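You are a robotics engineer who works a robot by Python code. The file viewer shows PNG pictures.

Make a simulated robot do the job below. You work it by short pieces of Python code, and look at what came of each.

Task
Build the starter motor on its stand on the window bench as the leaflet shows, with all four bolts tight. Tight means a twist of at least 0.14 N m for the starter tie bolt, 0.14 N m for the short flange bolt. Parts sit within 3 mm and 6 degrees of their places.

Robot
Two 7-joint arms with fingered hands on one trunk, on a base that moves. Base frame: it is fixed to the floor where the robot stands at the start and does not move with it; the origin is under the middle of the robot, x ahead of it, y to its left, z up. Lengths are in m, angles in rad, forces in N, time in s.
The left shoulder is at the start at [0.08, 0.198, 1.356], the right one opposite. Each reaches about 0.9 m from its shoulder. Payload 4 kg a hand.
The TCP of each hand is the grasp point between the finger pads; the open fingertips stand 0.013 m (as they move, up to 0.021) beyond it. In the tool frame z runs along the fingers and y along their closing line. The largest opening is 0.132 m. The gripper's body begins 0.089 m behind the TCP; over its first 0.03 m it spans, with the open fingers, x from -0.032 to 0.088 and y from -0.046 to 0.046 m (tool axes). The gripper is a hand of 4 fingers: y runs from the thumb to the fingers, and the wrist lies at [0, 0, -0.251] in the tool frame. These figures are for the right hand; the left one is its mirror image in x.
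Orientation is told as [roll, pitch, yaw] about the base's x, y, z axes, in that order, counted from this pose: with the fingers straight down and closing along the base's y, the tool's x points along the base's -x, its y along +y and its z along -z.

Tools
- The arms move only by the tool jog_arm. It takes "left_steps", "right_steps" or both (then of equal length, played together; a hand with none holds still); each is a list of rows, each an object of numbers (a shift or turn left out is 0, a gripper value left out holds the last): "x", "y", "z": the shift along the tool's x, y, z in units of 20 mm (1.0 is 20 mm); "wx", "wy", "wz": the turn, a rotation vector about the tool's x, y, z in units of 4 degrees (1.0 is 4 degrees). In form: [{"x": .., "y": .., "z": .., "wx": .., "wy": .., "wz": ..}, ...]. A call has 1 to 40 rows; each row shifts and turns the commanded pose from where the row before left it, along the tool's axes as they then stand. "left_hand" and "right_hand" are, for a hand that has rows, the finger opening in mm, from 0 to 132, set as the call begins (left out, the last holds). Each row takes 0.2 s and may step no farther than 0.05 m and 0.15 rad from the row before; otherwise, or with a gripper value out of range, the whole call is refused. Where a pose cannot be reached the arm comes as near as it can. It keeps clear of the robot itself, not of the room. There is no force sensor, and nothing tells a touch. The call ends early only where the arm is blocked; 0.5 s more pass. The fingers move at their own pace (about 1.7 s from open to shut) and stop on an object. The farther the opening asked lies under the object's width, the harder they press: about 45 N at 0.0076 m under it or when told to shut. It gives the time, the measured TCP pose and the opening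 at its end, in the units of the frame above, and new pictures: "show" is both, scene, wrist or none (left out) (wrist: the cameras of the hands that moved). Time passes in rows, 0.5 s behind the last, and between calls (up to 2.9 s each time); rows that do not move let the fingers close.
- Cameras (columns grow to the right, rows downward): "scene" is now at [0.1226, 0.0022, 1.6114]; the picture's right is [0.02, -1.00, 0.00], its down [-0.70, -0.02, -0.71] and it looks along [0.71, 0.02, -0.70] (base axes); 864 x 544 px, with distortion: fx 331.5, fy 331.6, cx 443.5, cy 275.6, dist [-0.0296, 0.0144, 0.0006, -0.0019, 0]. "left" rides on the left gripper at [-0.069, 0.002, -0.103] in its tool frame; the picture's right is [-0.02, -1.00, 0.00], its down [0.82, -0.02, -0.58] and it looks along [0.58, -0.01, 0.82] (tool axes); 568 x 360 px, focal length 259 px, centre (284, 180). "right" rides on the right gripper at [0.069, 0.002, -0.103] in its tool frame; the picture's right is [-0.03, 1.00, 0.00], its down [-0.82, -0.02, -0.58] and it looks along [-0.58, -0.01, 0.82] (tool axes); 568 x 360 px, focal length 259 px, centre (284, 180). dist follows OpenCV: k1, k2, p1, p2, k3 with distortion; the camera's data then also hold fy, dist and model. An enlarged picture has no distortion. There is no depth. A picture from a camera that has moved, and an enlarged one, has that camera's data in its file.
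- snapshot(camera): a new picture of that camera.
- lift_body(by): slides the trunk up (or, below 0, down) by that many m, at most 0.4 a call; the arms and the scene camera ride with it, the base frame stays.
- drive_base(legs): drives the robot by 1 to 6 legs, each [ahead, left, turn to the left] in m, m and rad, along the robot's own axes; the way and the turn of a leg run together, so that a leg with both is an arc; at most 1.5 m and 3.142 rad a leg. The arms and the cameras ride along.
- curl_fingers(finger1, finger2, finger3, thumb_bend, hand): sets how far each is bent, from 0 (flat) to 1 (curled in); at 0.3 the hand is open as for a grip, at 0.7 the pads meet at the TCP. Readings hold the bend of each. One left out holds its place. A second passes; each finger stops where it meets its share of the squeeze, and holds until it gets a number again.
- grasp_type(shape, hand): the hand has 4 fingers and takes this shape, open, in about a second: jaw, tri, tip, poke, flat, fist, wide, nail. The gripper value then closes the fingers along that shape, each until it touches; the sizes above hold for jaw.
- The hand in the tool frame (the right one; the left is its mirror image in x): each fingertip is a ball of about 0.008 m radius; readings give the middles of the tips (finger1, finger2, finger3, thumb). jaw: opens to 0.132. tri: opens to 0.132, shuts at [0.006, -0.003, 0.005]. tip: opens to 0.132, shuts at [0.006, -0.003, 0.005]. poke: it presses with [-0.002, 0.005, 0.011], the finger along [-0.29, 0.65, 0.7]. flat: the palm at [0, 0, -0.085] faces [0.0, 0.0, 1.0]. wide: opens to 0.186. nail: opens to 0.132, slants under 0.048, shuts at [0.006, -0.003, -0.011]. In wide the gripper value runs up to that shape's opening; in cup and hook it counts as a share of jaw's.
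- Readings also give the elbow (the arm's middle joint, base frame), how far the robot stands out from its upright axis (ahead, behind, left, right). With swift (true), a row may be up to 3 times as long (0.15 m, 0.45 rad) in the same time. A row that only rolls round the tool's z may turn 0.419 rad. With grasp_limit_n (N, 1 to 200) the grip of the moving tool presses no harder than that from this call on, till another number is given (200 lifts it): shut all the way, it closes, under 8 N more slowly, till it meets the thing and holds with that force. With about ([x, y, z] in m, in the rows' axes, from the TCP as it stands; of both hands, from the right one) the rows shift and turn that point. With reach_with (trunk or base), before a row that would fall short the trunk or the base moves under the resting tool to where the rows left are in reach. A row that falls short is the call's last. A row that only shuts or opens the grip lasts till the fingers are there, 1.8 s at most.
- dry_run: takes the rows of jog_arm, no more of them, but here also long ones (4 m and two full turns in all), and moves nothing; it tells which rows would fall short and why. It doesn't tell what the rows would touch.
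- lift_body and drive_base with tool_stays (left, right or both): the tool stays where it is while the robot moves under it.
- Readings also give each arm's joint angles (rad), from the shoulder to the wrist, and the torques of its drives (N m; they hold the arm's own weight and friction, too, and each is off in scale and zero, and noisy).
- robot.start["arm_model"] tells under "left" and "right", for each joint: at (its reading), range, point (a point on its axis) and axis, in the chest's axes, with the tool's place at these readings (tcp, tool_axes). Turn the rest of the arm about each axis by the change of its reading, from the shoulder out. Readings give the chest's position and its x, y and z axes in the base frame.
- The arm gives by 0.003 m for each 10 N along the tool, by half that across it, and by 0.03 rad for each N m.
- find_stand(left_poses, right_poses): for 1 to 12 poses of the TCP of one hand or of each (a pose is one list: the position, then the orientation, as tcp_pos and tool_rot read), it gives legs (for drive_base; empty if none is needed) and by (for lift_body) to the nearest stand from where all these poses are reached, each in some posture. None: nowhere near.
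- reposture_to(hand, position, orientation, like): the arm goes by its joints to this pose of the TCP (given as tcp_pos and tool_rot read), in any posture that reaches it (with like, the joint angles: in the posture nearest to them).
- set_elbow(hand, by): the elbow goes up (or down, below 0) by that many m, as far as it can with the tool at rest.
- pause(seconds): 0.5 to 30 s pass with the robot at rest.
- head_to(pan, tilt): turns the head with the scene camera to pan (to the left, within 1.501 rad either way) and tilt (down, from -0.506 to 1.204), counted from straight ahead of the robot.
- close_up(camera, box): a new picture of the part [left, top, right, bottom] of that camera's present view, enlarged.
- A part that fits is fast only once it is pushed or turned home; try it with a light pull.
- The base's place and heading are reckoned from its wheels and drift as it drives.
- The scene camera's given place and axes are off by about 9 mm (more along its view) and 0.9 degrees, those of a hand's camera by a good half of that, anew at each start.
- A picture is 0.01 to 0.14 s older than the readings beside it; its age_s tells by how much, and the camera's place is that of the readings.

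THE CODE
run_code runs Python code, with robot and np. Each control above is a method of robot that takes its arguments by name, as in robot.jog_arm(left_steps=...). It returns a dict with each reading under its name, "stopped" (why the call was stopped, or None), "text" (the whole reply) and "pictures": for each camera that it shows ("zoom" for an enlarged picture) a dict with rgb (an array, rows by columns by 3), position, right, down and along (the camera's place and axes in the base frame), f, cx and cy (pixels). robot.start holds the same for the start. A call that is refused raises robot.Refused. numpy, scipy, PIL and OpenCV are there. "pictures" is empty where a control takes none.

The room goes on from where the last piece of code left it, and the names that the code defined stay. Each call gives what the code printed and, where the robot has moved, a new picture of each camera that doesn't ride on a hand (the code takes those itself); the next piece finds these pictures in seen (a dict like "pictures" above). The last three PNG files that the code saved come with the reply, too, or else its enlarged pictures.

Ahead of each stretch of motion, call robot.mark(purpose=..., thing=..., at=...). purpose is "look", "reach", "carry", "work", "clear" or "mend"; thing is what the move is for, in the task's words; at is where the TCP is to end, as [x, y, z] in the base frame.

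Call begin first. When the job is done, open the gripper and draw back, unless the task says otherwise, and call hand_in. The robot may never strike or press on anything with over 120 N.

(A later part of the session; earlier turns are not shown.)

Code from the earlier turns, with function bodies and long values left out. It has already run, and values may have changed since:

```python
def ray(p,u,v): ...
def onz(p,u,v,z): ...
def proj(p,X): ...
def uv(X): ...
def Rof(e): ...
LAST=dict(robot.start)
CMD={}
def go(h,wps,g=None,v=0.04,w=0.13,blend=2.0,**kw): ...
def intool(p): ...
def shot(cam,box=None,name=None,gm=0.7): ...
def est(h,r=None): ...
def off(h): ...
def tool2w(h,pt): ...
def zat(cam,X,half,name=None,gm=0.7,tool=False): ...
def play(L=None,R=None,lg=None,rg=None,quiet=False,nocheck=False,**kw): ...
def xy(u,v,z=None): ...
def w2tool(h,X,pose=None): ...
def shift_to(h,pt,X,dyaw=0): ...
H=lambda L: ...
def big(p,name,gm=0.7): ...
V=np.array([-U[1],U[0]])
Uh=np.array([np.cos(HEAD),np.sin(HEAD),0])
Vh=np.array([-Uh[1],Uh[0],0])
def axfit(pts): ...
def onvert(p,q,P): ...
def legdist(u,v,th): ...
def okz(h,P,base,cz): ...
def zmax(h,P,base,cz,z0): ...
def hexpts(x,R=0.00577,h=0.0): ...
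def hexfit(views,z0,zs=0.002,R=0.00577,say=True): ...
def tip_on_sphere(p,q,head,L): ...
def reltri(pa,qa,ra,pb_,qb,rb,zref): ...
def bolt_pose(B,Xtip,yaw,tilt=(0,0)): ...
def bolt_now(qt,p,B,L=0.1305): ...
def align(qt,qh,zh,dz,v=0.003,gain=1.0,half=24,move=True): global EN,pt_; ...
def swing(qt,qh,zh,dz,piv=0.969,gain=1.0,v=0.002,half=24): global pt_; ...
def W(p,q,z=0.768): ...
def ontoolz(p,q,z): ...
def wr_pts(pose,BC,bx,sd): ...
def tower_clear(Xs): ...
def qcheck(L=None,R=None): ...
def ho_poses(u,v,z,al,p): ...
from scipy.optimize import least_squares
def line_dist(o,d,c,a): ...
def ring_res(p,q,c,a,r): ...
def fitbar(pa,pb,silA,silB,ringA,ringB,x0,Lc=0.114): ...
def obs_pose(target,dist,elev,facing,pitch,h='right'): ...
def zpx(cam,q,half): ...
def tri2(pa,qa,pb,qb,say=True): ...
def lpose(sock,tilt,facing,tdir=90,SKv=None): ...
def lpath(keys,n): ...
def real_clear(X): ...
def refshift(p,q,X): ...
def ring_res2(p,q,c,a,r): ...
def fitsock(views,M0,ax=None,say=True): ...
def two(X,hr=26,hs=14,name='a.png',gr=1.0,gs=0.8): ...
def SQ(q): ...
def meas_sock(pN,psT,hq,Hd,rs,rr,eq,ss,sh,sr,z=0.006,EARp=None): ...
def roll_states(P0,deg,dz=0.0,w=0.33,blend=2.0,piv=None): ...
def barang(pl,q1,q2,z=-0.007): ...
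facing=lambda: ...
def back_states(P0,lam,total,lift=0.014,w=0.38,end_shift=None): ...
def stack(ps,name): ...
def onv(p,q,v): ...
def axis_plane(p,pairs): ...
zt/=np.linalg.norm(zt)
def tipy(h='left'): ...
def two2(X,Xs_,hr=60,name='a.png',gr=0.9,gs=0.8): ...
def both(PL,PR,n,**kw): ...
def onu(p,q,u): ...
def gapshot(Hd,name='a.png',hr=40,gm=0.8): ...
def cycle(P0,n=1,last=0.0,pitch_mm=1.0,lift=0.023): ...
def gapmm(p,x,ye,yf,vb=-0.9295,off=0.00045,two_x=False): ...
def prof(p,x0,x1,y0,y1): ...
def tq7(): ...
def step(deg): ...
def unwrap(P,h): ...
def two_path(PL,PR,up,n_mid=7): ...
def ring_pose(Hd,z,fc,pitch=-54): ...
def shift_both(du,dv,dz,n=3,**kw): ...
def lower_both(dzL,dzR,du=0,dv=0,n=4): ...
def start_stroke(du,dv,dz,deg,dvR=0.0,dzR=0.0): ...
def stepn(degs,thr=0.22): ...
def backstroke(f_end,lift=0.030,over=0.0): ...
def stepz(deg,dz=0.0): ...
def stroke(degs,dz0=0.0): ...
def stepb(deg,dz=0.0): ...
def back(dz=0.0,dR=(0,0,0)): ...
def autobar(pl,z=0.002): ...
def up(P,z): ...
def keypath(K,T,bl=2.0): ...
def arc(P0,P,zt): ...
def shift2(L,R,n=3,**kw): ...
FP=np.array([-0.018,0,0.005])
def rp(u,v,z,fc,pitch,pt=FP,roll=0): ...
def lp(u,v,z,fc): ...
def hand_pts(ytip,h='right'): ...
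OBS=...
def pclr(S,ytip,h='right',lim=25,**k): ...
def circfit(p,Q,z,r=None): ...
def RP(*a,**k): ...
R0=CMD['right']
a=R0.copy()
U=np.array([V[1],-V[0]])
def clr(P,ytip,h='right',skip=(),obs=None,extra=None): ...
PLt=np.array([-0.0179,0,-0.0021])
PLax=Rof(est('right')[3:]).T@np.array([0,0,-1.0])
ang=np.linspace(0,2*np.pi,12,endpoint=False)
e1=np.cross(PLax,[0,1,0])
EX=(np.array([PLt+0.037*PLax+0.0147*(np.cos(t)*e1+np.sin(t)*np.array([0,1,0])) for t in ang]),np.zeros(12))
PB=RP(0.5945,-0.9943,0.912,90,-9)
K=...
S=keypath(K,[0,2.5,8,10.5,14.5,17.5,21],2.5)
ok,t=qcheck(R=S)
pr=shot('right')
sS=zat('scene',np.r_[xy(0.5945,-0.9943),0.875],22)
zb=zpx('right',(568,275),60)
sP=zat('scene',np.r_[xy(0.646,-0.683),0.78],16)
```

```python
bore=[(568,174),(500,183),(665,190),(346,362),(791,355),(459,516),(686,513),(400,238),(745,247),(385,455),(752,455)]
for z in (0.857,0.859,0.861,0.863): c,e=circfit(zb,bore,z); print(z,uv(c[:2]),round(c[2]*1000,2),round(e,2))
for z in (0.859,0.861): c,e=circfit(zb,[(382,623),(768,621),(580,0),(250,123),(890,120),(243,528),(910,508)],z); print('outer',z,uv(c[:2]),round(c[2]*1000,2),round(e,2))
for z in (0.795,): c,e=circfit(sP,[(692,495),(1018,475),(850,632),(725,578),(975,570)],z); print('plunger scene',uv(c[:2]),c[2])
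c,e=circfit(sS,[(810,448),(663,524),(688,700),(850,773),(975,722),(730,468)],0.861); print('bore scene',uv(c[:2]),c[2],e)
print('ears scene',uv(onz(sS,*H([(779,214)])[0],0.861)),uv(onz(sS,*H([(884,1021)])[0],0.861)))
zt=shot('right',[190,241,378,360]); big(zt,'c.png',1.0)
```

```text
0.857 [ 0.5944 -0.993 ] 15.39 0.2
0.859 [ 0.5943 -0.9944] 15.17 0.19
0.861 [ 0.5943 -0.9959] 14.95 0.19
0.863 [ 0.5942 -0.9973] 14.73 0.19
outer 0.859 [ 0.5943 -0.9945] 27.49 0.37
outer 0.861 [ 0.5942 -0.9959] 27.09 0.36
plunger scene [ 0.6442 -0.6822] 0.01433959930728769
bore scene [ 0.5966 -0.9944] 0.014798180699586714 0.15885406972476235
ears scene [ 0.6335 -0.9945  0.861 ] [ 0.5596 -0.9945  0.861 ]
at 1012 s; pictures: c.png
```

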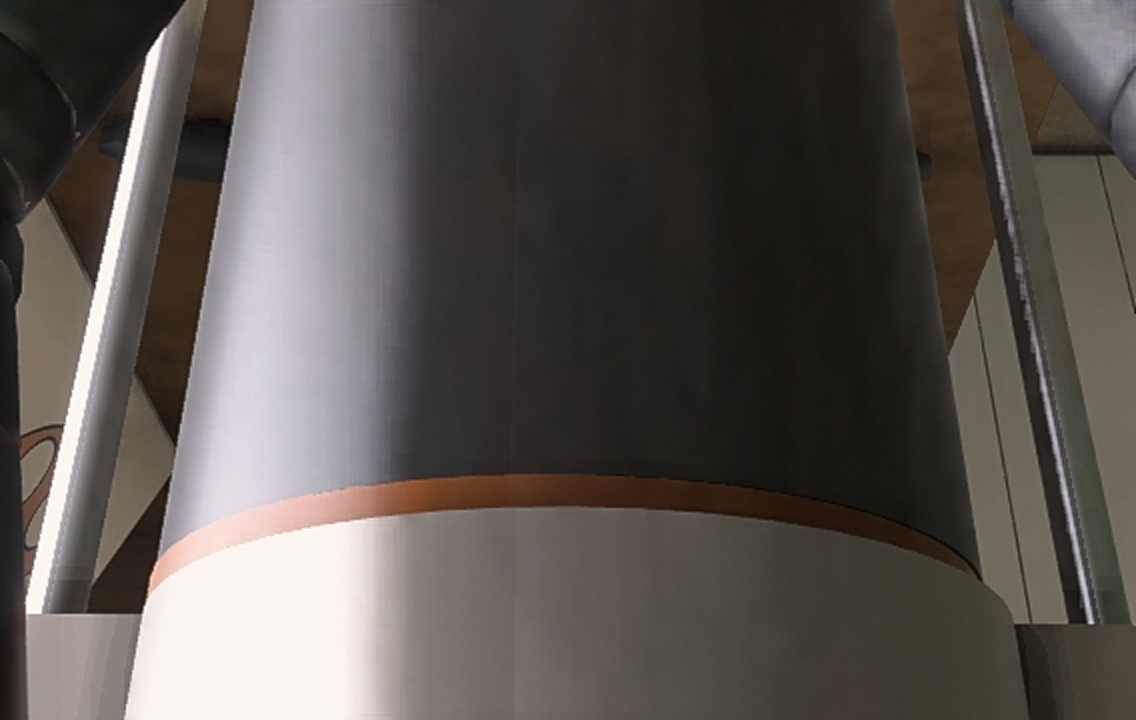

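```python
R0=CMD['right']; PH=RP(0.6455,-0.683,0.82,90,-9)
K=[R0,RP(0.5945,-1.002,0.97,90,-9),RP(0.632,-0.975,1.025,90,-9),RP(0.645,-0.85,1.025,90,-9),RP(0.645,-0.76,0.97,90,-9),RP(0.6455,-0.69,0.87,90,-9),PH]
S=keypath(K,[0,2,4.2,7.5,10.2,13.4,15.6],2.5); ok,t=qcheck(R=S); print(len(S),ok,t[:300],pclr(S,0.029),np.linalg.norm(np.diff(S[:,:3],axis=0),axis=1).max())
robot.mark(purpose='mend',thing='plunger',at=[float(x) for x in PH[:3]])
if ok:
    play(R=S,L=np.array([CMD['left']]),rg=42,quiet=True)
    print(uv(tool2w('right',FP)),uv(est('left')[:3]),LAST['chest position'])
    z1=zat('right',np.r_[xy(0.6455,-0.683),0.785],70); big(z1,'a.png',0.9)
```

```text
19 True  {'tower': (15.3, 8), 'knob': (4.9, 7)} 0.03658771459885156
[ 0.6453 -0.6837  0.8183] [ 0.7563 -0.5268  1.0999] [0.3055, -0.7114, 1.3618]
at 1017 s; pictures: scene, a.png
```

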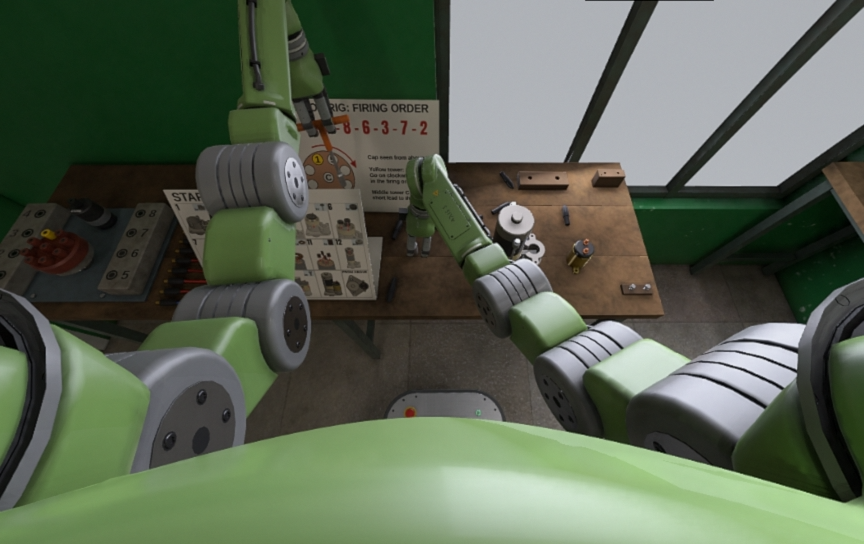

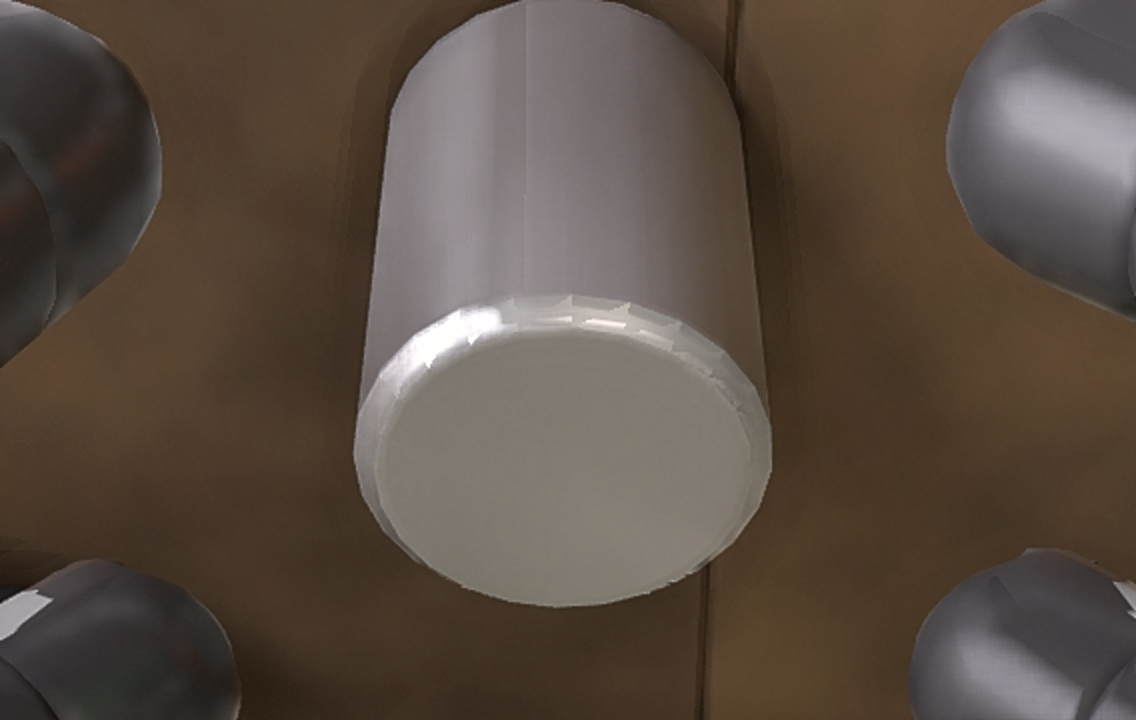

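```python
top=[(353,455),(772,460),(572,295),(383,372),(725,352),(378,525),(755,525),(465,308),(630,303)]
for z in (0.795,0.797): c,e=circfit(z1,top,z); print(z,uv(c[:2]),round(c[2]*1000,2),round(e,2))
c,e=circfit(z1,top,0.7962)
XP=np.r_[c[:2],0.787]; P=shift_to('right',FP,XP)
robot.mark(purpose='reach',thing='plunger',at=[float(x) for x in P[:3]])
go('right',[P],v=0.012,quiet=True)
print(uv(tool2w('right',FP)))
z1=zat('right',np.array([-0.018,0,0.004]),70,tool=True); big(z1,'a.png',0.9)
print([np.round(2*np.array(proj(intool(z1),np.array(t)))) for t in LAST['right_fingertips']])
```

```text
0.795 [ 0.6457 -0.6817] 15.02 0.35
0.797 [ 0.6457 -0.6835] 14.75 0.34
[ 0.6456 -0.6815  0.7889]
[array([1099., -193.]), array([1041.,  337.]), array([105., 350.]), array([  14., -185.])]
at 1019 s; pictures: scene, a.png
```

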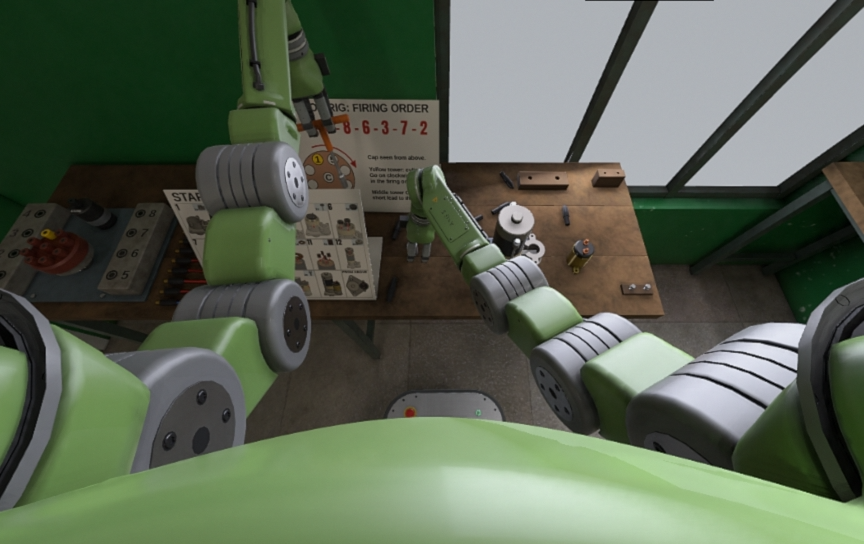

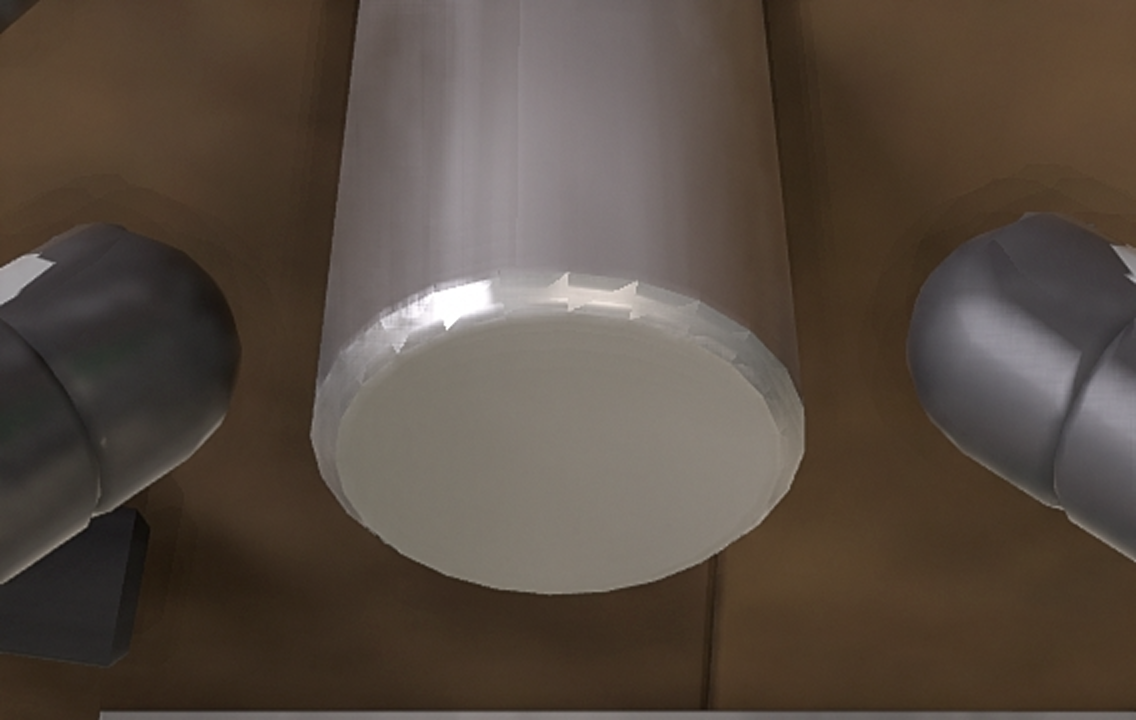

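```python
P=CMD['right'].copy(); P[:3]+=0.0008*Uh-0.0016*Vh+[0,0,-0.002]
play(R=np.array([P]*2),quiet=True)
print(uv(tool2w('right',FP)))
play(R=np.array([P]*3),rg=6,grasp_limit_n=25,quiet=True)
print(LAST['right_fingertips'],LAST['right_grip_width'],uv(tool2w('right',FP)),LAST['right_joint torques'])
z1=zat('right',np.array([-0.018,0,0.015]),80,tool=True); big(z1,'a.png',0.9)
```

```text
[ 0.6456 -0.6846  0.7852]
[[0.0178, 0.0021, 0.001], [-0.0178, 0.0198, 0.0055], [-0.0175, -0.0171, 0.0044], [0.0192, -0.0055, 0.0015]] 0.0137 [ 0.6461 -0.6835  0.7859] [-1.05, 15.82, 12.56, 5.6, 0.27, 0.04, 0.07]
at 1026 s; pictures: scene, a.png
```

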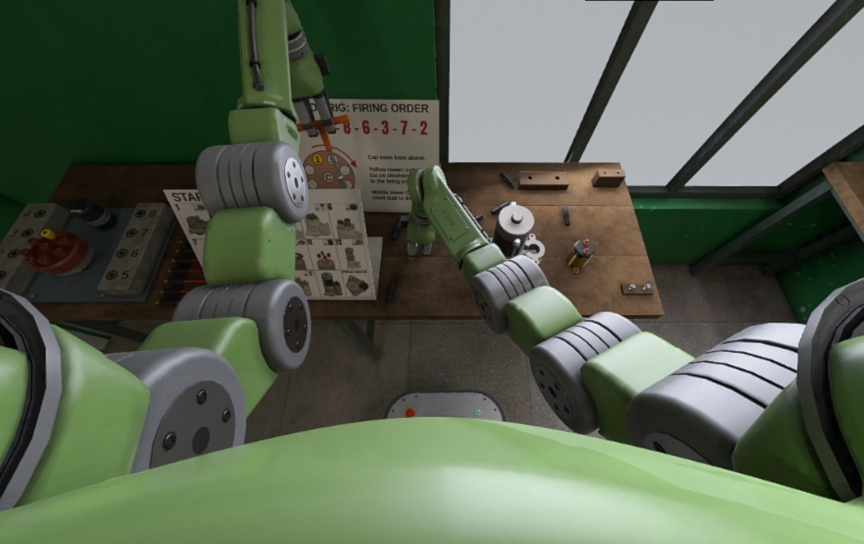

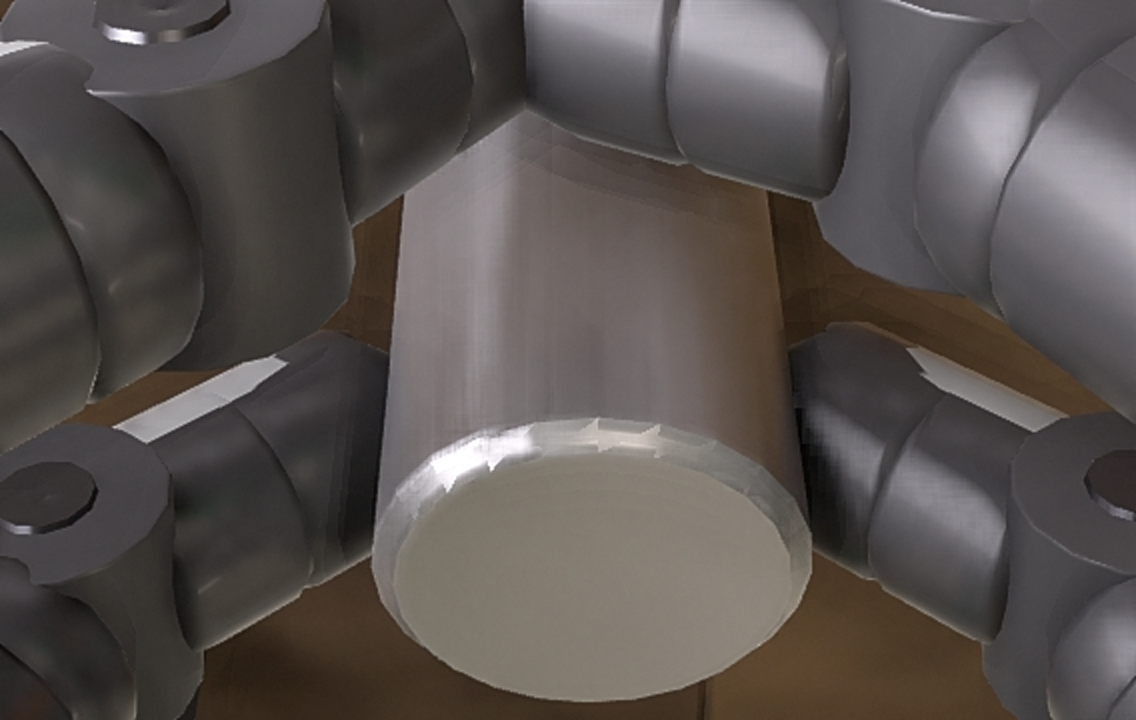

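```python
robot.mark(purpose='carry',thing='plunger',at=[float(x) for x in PB[:3]])
play(R=up(CMD['right'],[0.002,0.006,0.011,0.015]),quiet=True)
print(LAST['right_fingertips'],LAST['right_grip_width'],uv(tool2w('right',FP)),LAST['right_joint torques'])
z2=zat('right',np.array([-0.018,0,0.015]),80,tool=True); big(z2,'a.png',0.9)
```

```text
[[0.0178, 0.0021, 0.001], [-0.0178, 0.0198, 0.0055], [-0.0175, -0.0171, 0.0044], [0.0192, -0.0055, 0.0015]] 0.0137 [ 0.6468 -0.6847  0.8008] [-0.86, 15.89, 12.4, 5.68, 0.24, 0.07, 0.03]
at 1028 s; pictures: scene, a.png
```

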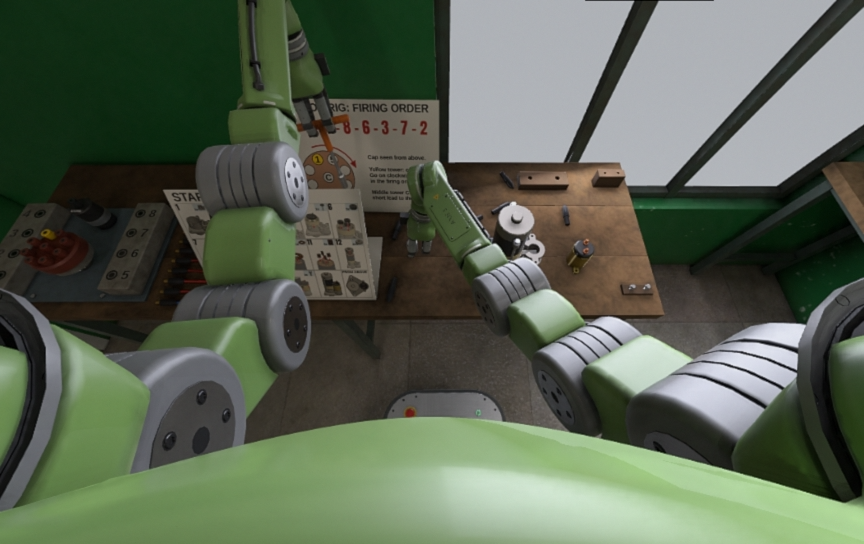

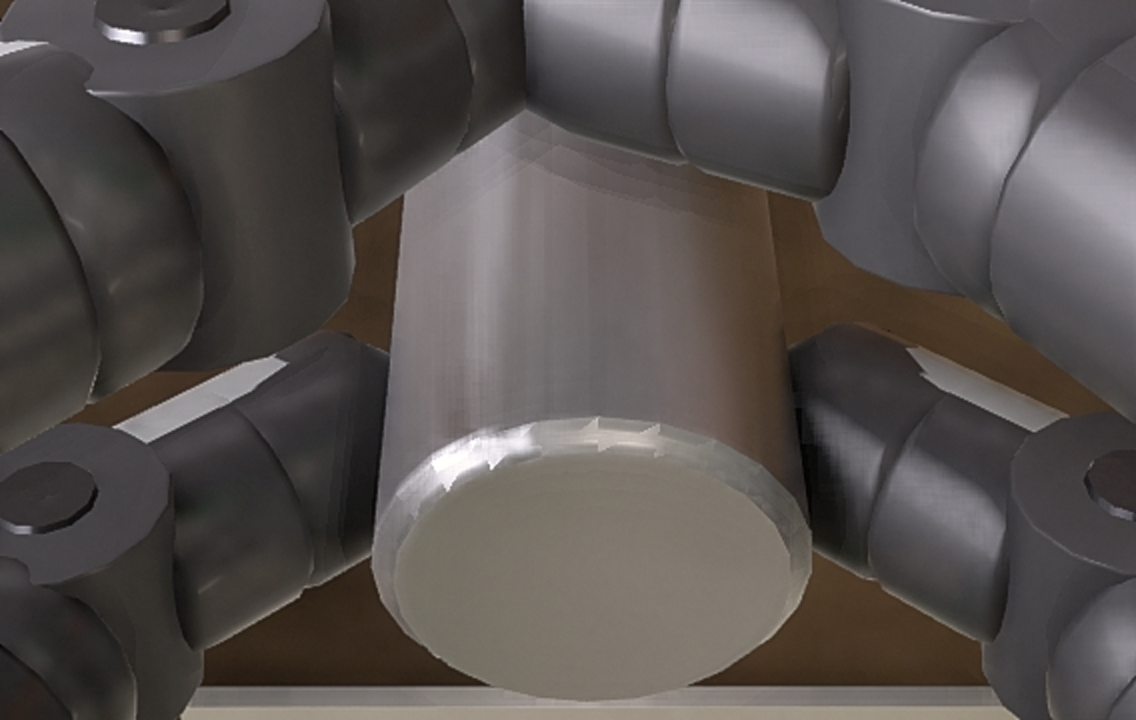

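```python
top=[(372,568),(812,560),(598,418),(400,485),(775,478),(392,622),(795,618),(485,432),(660,425)]
zc=0.7962+(0.8008-0.7859); c,e=circfit(z2,top,zc); PLt=w2tool('right',np.r_[c[:2],zc]); print(c[2],e,PLt)
PLax=Rof(est('right')[3:]).T@np.array([0,0,-1.0]); PLb=PLt+0.0362*PLax; print(PLb)
EX=(np.array([PLb+0.0147*(np.cos(t)*e1+np.sin(t)*np.array([0,1,0])) for t in ang]),np.zeros(12))
R0=CMD['right']; a=R0.copy(); a[2]+=0.03
PB=RP(0.5955,-0.9948,0.8705,90,-9,pt=PLb)
K=[R0,a,RP(0.645,-0.79,1.0,90,-9),RP(0.645,-0.86,1.04,90,-9),RP(0.632,-0.985,1.04,90,-9),RP(0.5955,-1.0,0.97,90,-9),PB+[0,0,0.02,0,0,0],PB]
S=keypath(K,[0,1.5,7,9.5,13.5,16.5,19.5,21.5],2.5); ok,t=qcheck(R=S); w=pclr(S,0.019,extra=EX); print(len(S),ok,t[:300],w)
if ok and min(v[0] for v in w.values())>7:
    play(R=S,L=np.array([CMD['left']]),quiet=True)
    print(LAST['right_fingertips'],uv(tool2w('right',PLb)))
    pr=shot('right'); big(pr,'a.png',0.9)
    sS=zat('scene',np.r_[xy(0.5945,-0.9943),0.87],16); big(sS,'b.png',0.7)
```

```text
0.01517424486106948 0.2487623548680304 [-0.021   0.0013 -0.0049]
[-0.0152  0.0016  0.0308]
24 True  {'bench': (20.0, 0), 'knob': (15.4, 12), 'tower': (13.3, 15), 'flange': (9.5, 23), 'fN': (19.0, 23), 'fF': (17.3, 23)}
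[[0.0178, 0.0021, 0.001], [-0.0178, 0.0198, 0.0055], [-0.0175, -0.0171, 0.0044], [0.0192, -0.0055, 0.0015]] [ 0.5941 -0.9955  0.8694]
at 1037 s; pictures: scene, a.png, b.png
```

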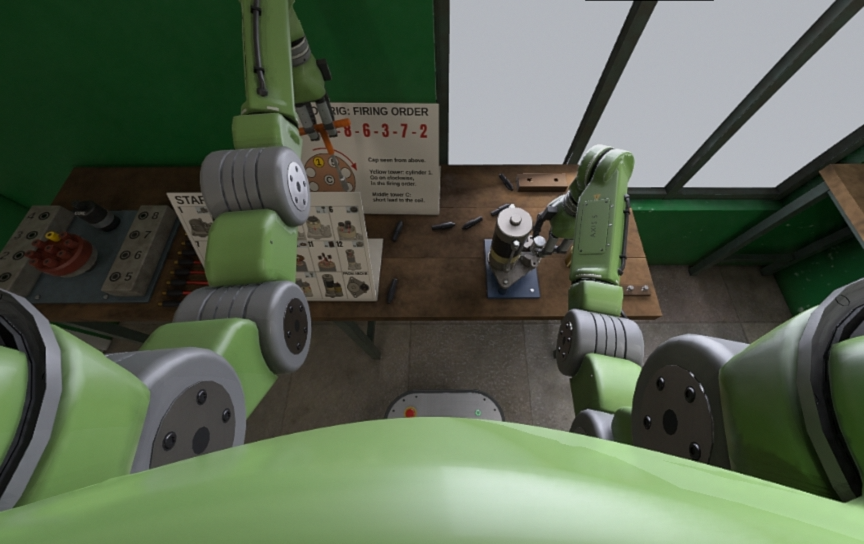

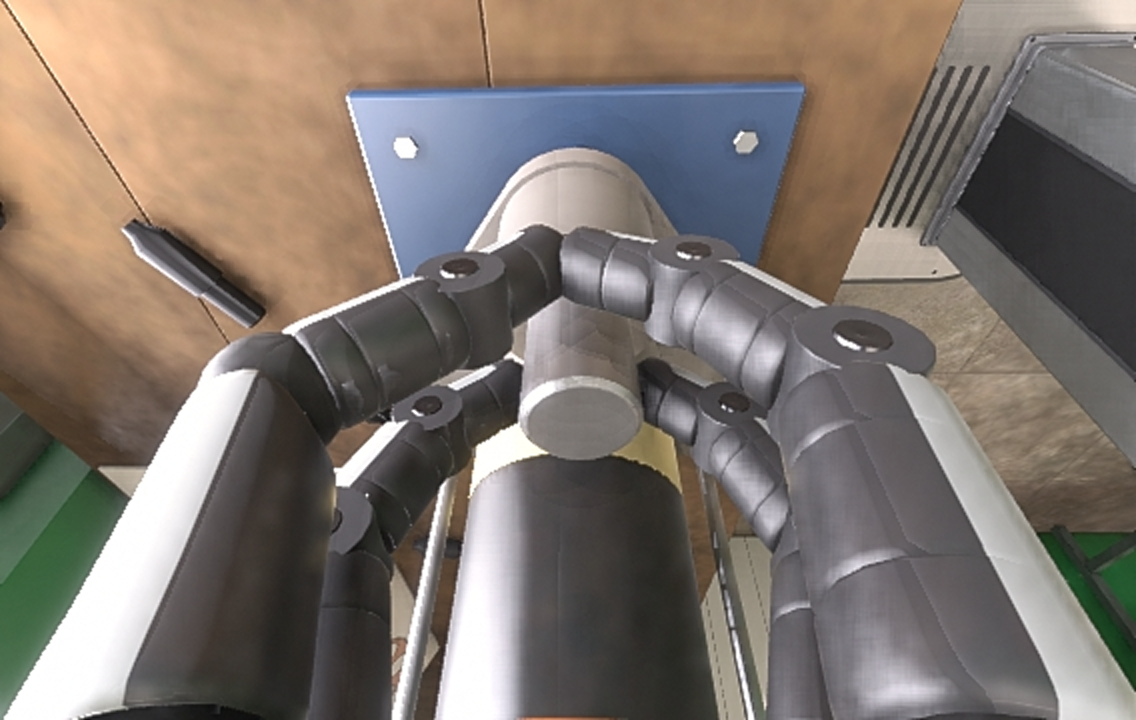

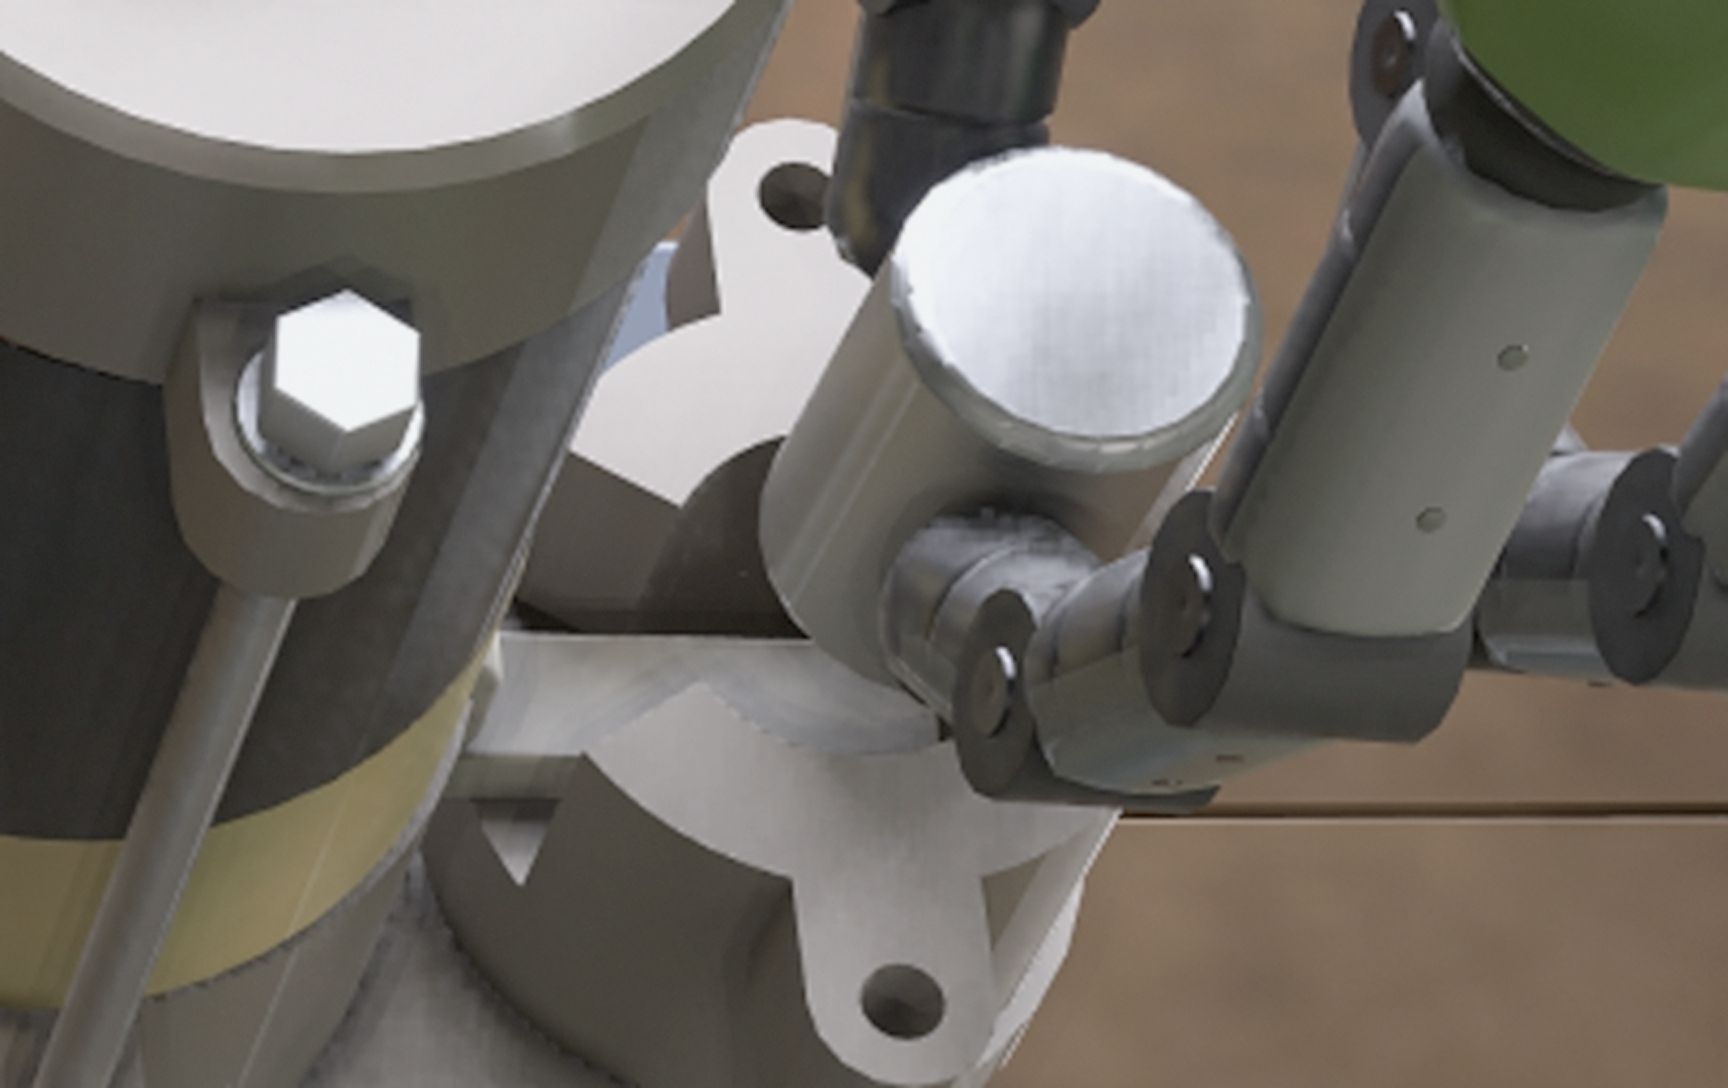

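```python
cb,e=circfit(sS,[(680,506),(785,436),(730,456),(706,684),(790,738),(870,753),(940,742)],0.861); print('bore',uv(cb[:2]),cb[2],e)
print('ears mid',uv((onz(sS,*H([(797,196)])[0],0.861)+onz(sS,*H([(902,1001)])[0],0.861))/2))
for z in (0.868,0.870,0.872):
    c,e=circfit(sS,[(760,520),(770,580),(810,640),(860,672),(900,688)],z,r=0.0144); c2,e2=circfit(sS,[(891,270),(915,370),(985,440),(1100,471),(1200,440),(1260,335)],z+0.0355)
    print(z,'bottom',np.round(uv(c[:2]-cb[:2])*1000,1),round(e,2),'top',np.round(uv(c2[:2]-cb[:2])*1000,1),round(c2[2]*1000,2),round(e2,2))
zb2=zpx('right',(578,345),80); big(zb2,'a.png',1.0)
```

```text
bore [ 0.5965 -0.9944] 0.014876603679177581 0.16009162280774397
ears mid [ 0.5965 -0.9945  0.861 ]
0.868 bottom [ 1.  -5.8] 0.2 top [ 1.8 -7.4] 14.22 0.13
0.87 bottom [-0.1 -5.2] 0.2 top [ 0.6 -6.8] 14.18 0.13
0.872 bottom [-1.2 -4.6] 0.21 top [-0.5 -6.1] 14.14 0.13
at 1040 s; pictures: a.png
```

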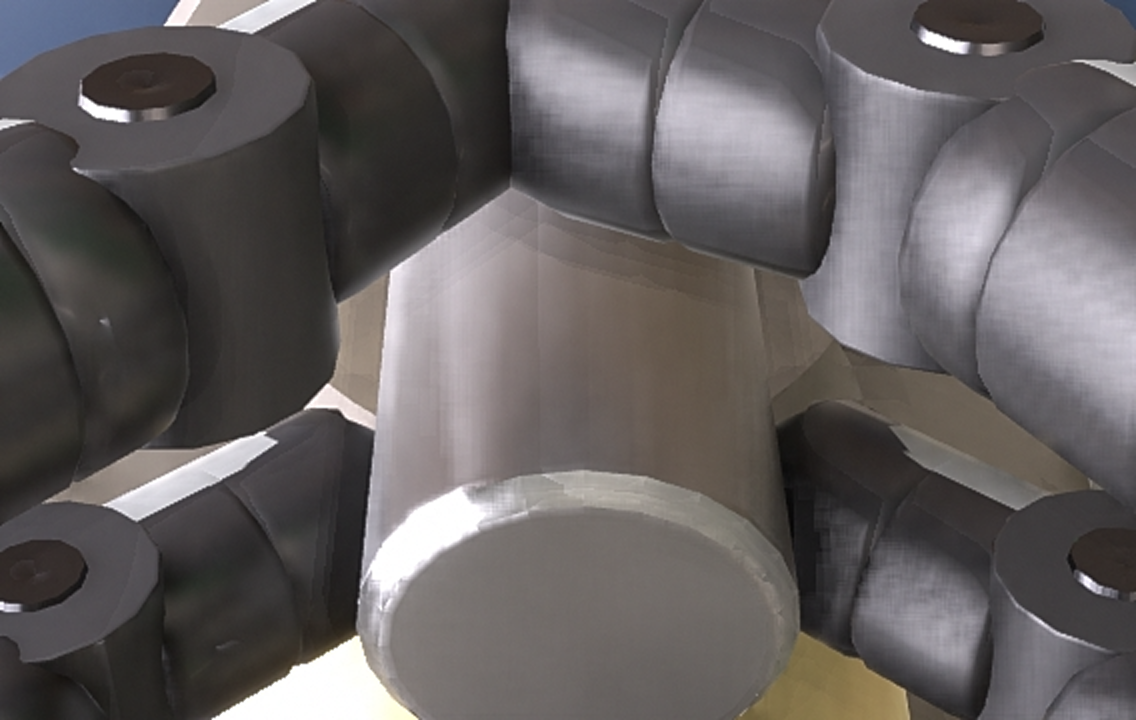

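```python
top=[(357,618),(799,612),(585,470),(385,540),(762,528),(378,675),(780,672),(470,487),(650,476)]
for z in (0.905,0.909,0.912): c,e=circfit(zb2,top,z); print('top',z,uv(c[:2]),round(c[2]*1000,2),round(e,2))
for z in (0.860,0.862):
    for q in ([(330,385),(372,415),(835,342),(775,398)],):
        P=np.array([uv(onz(zb2,*k,z)) for k in H(q)]); print(P)
        s=least_squares(lambda c:(np.hypot(P[:,0]-c[0],P[:,1]-c[1])-0.0269)*1e3,[0.594,-0.996],x_scale=1e-3); print('flange',z,s.x,s.fun)
# plunger silhouette plane at the lower end
for q in [(390,270),(757,270),(374,430),(778,430)]:
    o,d=ray(zb2,*H([q])[0]); t=(-1.0015-o[:2]@V)/(d[:2]@V); print(q,uv(o+t*d))
```

```text
top 0.905 [ 0.5941 -0.9974] 15.05 0.15
top 0.909 [ 0.5941 -1.0023] 14.28 0.14
top 0.912 [ 0.5941 -1.006 ] 13.71 0.13
[[ 0.6168 -0.9774  0.86  ]
 [ 0.6132 -0.9734  0.86  ]
 [ 0.5703 -0.9817  0.86  ]
 [ 0.5753 -0.9747  0.86  ]]
flange 0.86 [ 0.5948 -0.993 ] [ 0.0469 -0.0022  0.1393 -0.1229]
[[ 0.6164 -0.9793  0.862 ]
 [ 0.6129 -0.9754  0.862 ]
 [ 0.5707 -0.9835  0.862 ]
 [ 0.5756 -0.9767  0.862 ]]
flange 0.862 [ 0.5949 -0.9954] [-0.0232  0.0361  0.0427 -0.0456]
(390, 270) [ 0.6084 -1.0015  0.8723]
(757, 270) [ 0.5796 -1.0015  0.8732]
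(374, 430) [ 0.6085 -1.0015  0.8902]
(778, 430) [ 0.5795 -1.0015  0.8909]
at 1040 s; pictures: none, as the robot has not moved
```

```python
def nudge(h,du,dv,dz,n=3,dyaw=0,piv=None,**kw):
    e0=est(h); P=CMD[h].copy()
    if dyaw:
        C=P[:3]+Rof(P[3:])@piv; P[5]+=np.radians(dyaw); P[:3]=C-Rof(P[3:])@piv
    P[:3]+=(du*Uh+dv*Vh+[0,0,dz])*1e-3
    f=(1-np.cos(np.linspace(0,np.pi,n+1)[1:]))/2; S=CMD[h]+np.outer(f,P-CMD[h])
    play(R=S,quiet=True,**kw) if h=='right' else play(L=S,quiet=True,**kw)
    print('moved',np.round(uv((est(h)-e0)[:3])*1000,1),'off',np.round(off(h)*1000,1),tipy(h))
nudge('right',1.0,4.9,-7)
sS=zat('scene',np.r_[xy(0.5945,-0.9943),0.87],16); big(sS,'b.png',0.7)
zb2=zpx('right',(578,345),80); big(zb2,'a.png',1.0)
```

```text
moved [ 1.3  5.  -7.9] off [-1.1 -1.  -2.  -3.9 -3.8 -2.3] [2.1, 19.8, -17.1, -5.5]
at 1045 s; pictures: scene, b.png, a.png
```

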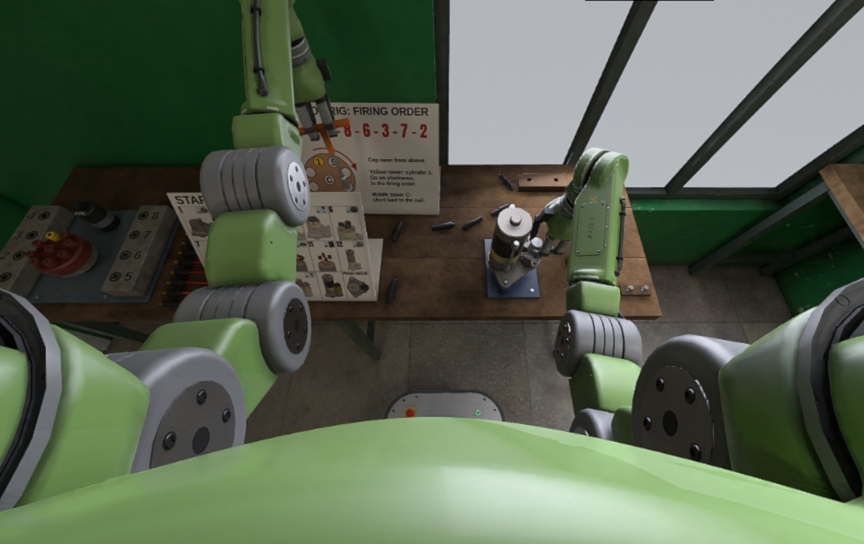

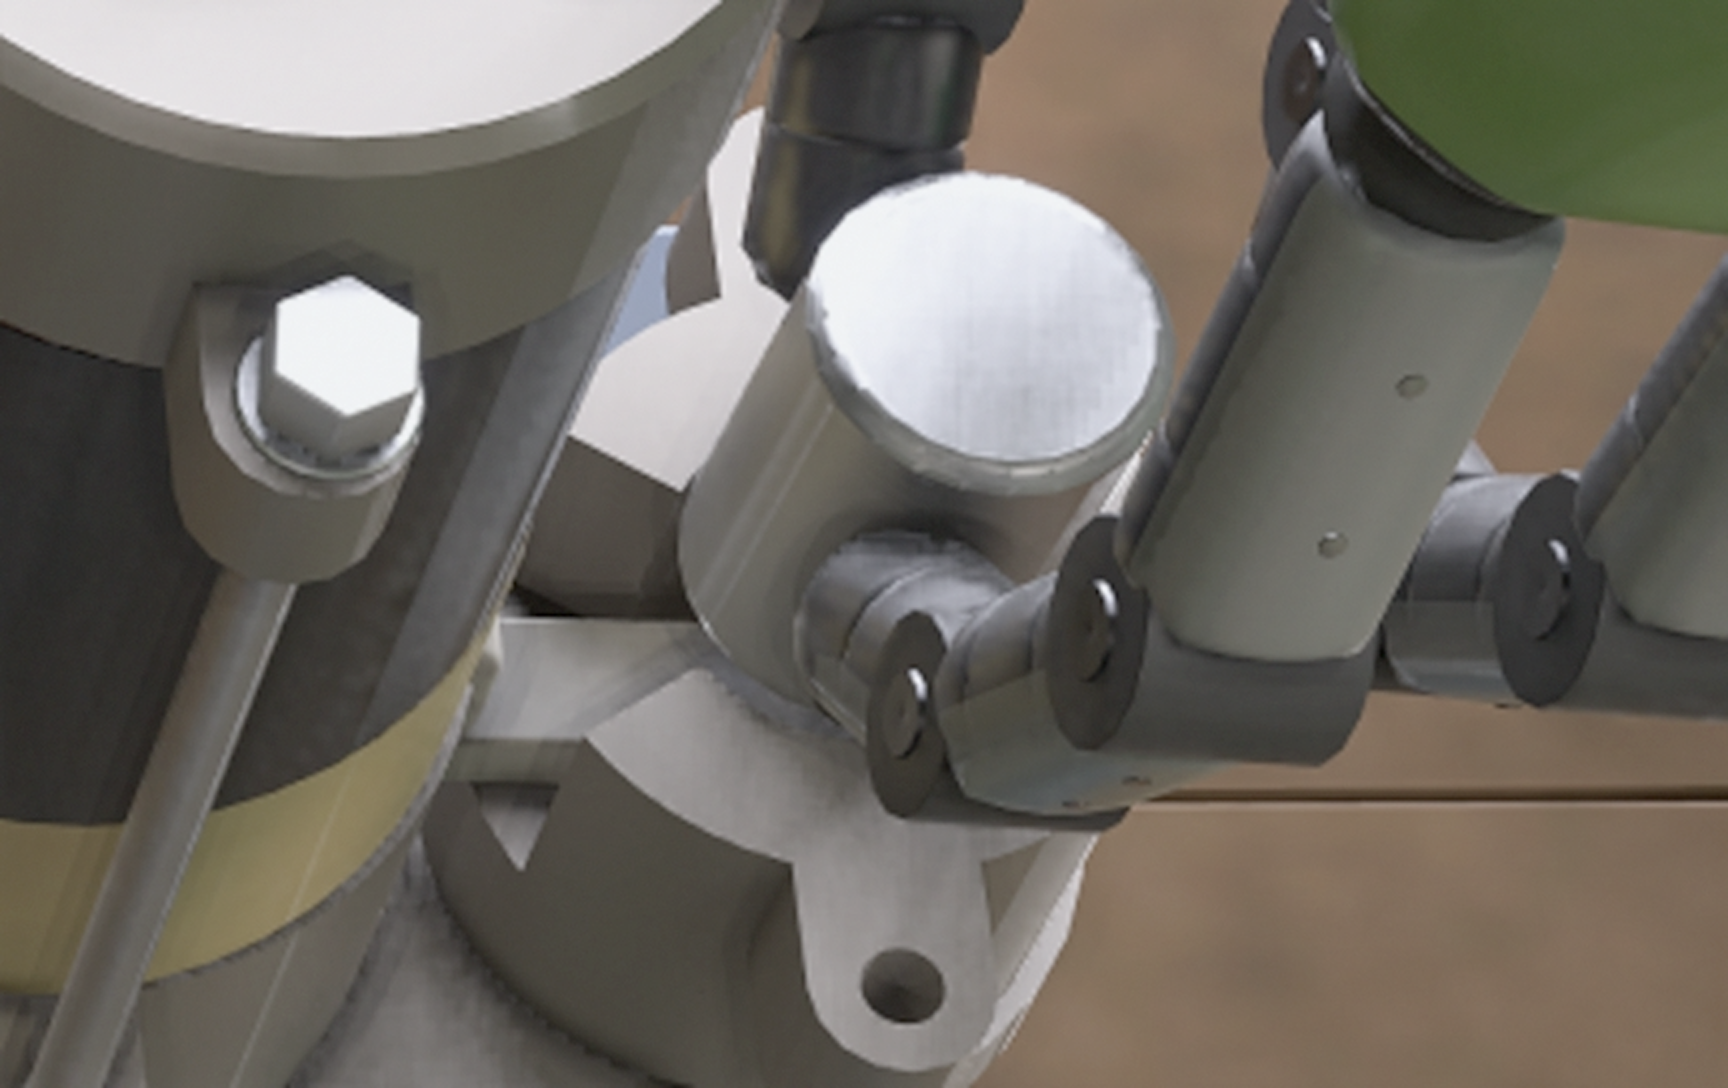

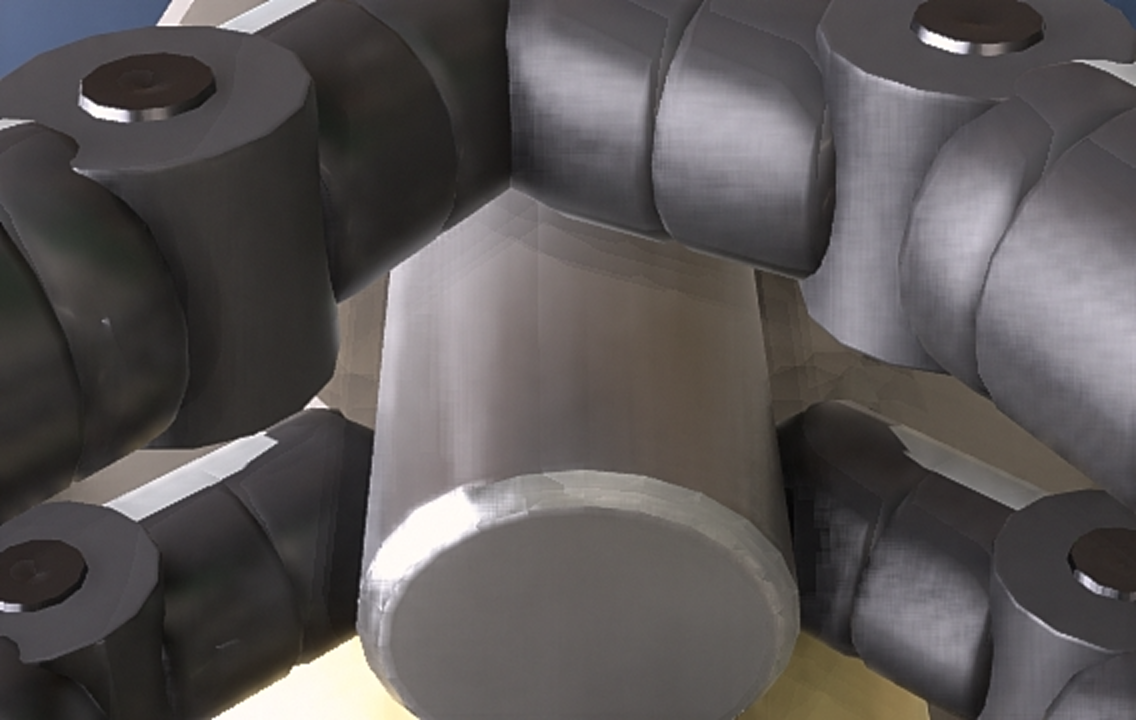

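```python
off_=onz(sS,*H([(902,986)])[0],0.861); cb2=off_[:2]+0.0369*U; print(uv(cb2))
for z in (0.863,0.864,0.865):
    c,e=circfit(sS,[(679,545),(690,605),(730,662),(775,692),(810,705)],z,r=0.0143); print(z,np.round(uv(c[:2]-cb2)*1000,1),round(e,2))
    c2,e2=circfit(sS,[(806,295),(830,392),(900,463),(1012,495),(1110,465),(1172,358)],z+0.0355); print('  top',np.round(uv(c2[:2]-cb2)*1000,1))
```

```text
[ 0.5964 -0.9945]
0.863 [ 0.5 -0. ] 0.17
  top [ 1.3 -1.8]
0.864 [-0.   0.3] 0.17
  top [ 0.7 -1.5]
0.865 [-0.6  0.6] 0.17
  top [ 0.1 -1.1]
at 1045 s; pictures: none, as the robot has not moved
```

```python
tq0=np.array(LAST['right_joint torques'])
nudge('right',0,-0.2,-10,n=5)
print(np.array(LAST['right_joint torques'])-tq0,LAST['right_fingertips'])
sS=zat('scene',np.r_[xy(0.5945,-0.9943),0.87],16); big(sS,'b.png',0.7)
zb2=zpx('right',(578,345),80); big(zb2,'a.png',1.0)
```

```text
moved [-0.5  0.1 -9.7] off [-1.6 -0.8 -1.7 -3.3 -2.8 -2.8] [2.1, 19.8, -17.1, -5.5]
[-0.08 -1.11  0.36 -0.1  -0.14  0.04 -0.01] [[0.0178, 0.0021, 0.001], [-0.0178, 0.0198, 0.0055], [-0.0175, -0.0171, 0.0044], [0.0192, -0.0055, 0.0015]]
at 1051 s; pictures: scene, b.png, a.png
```

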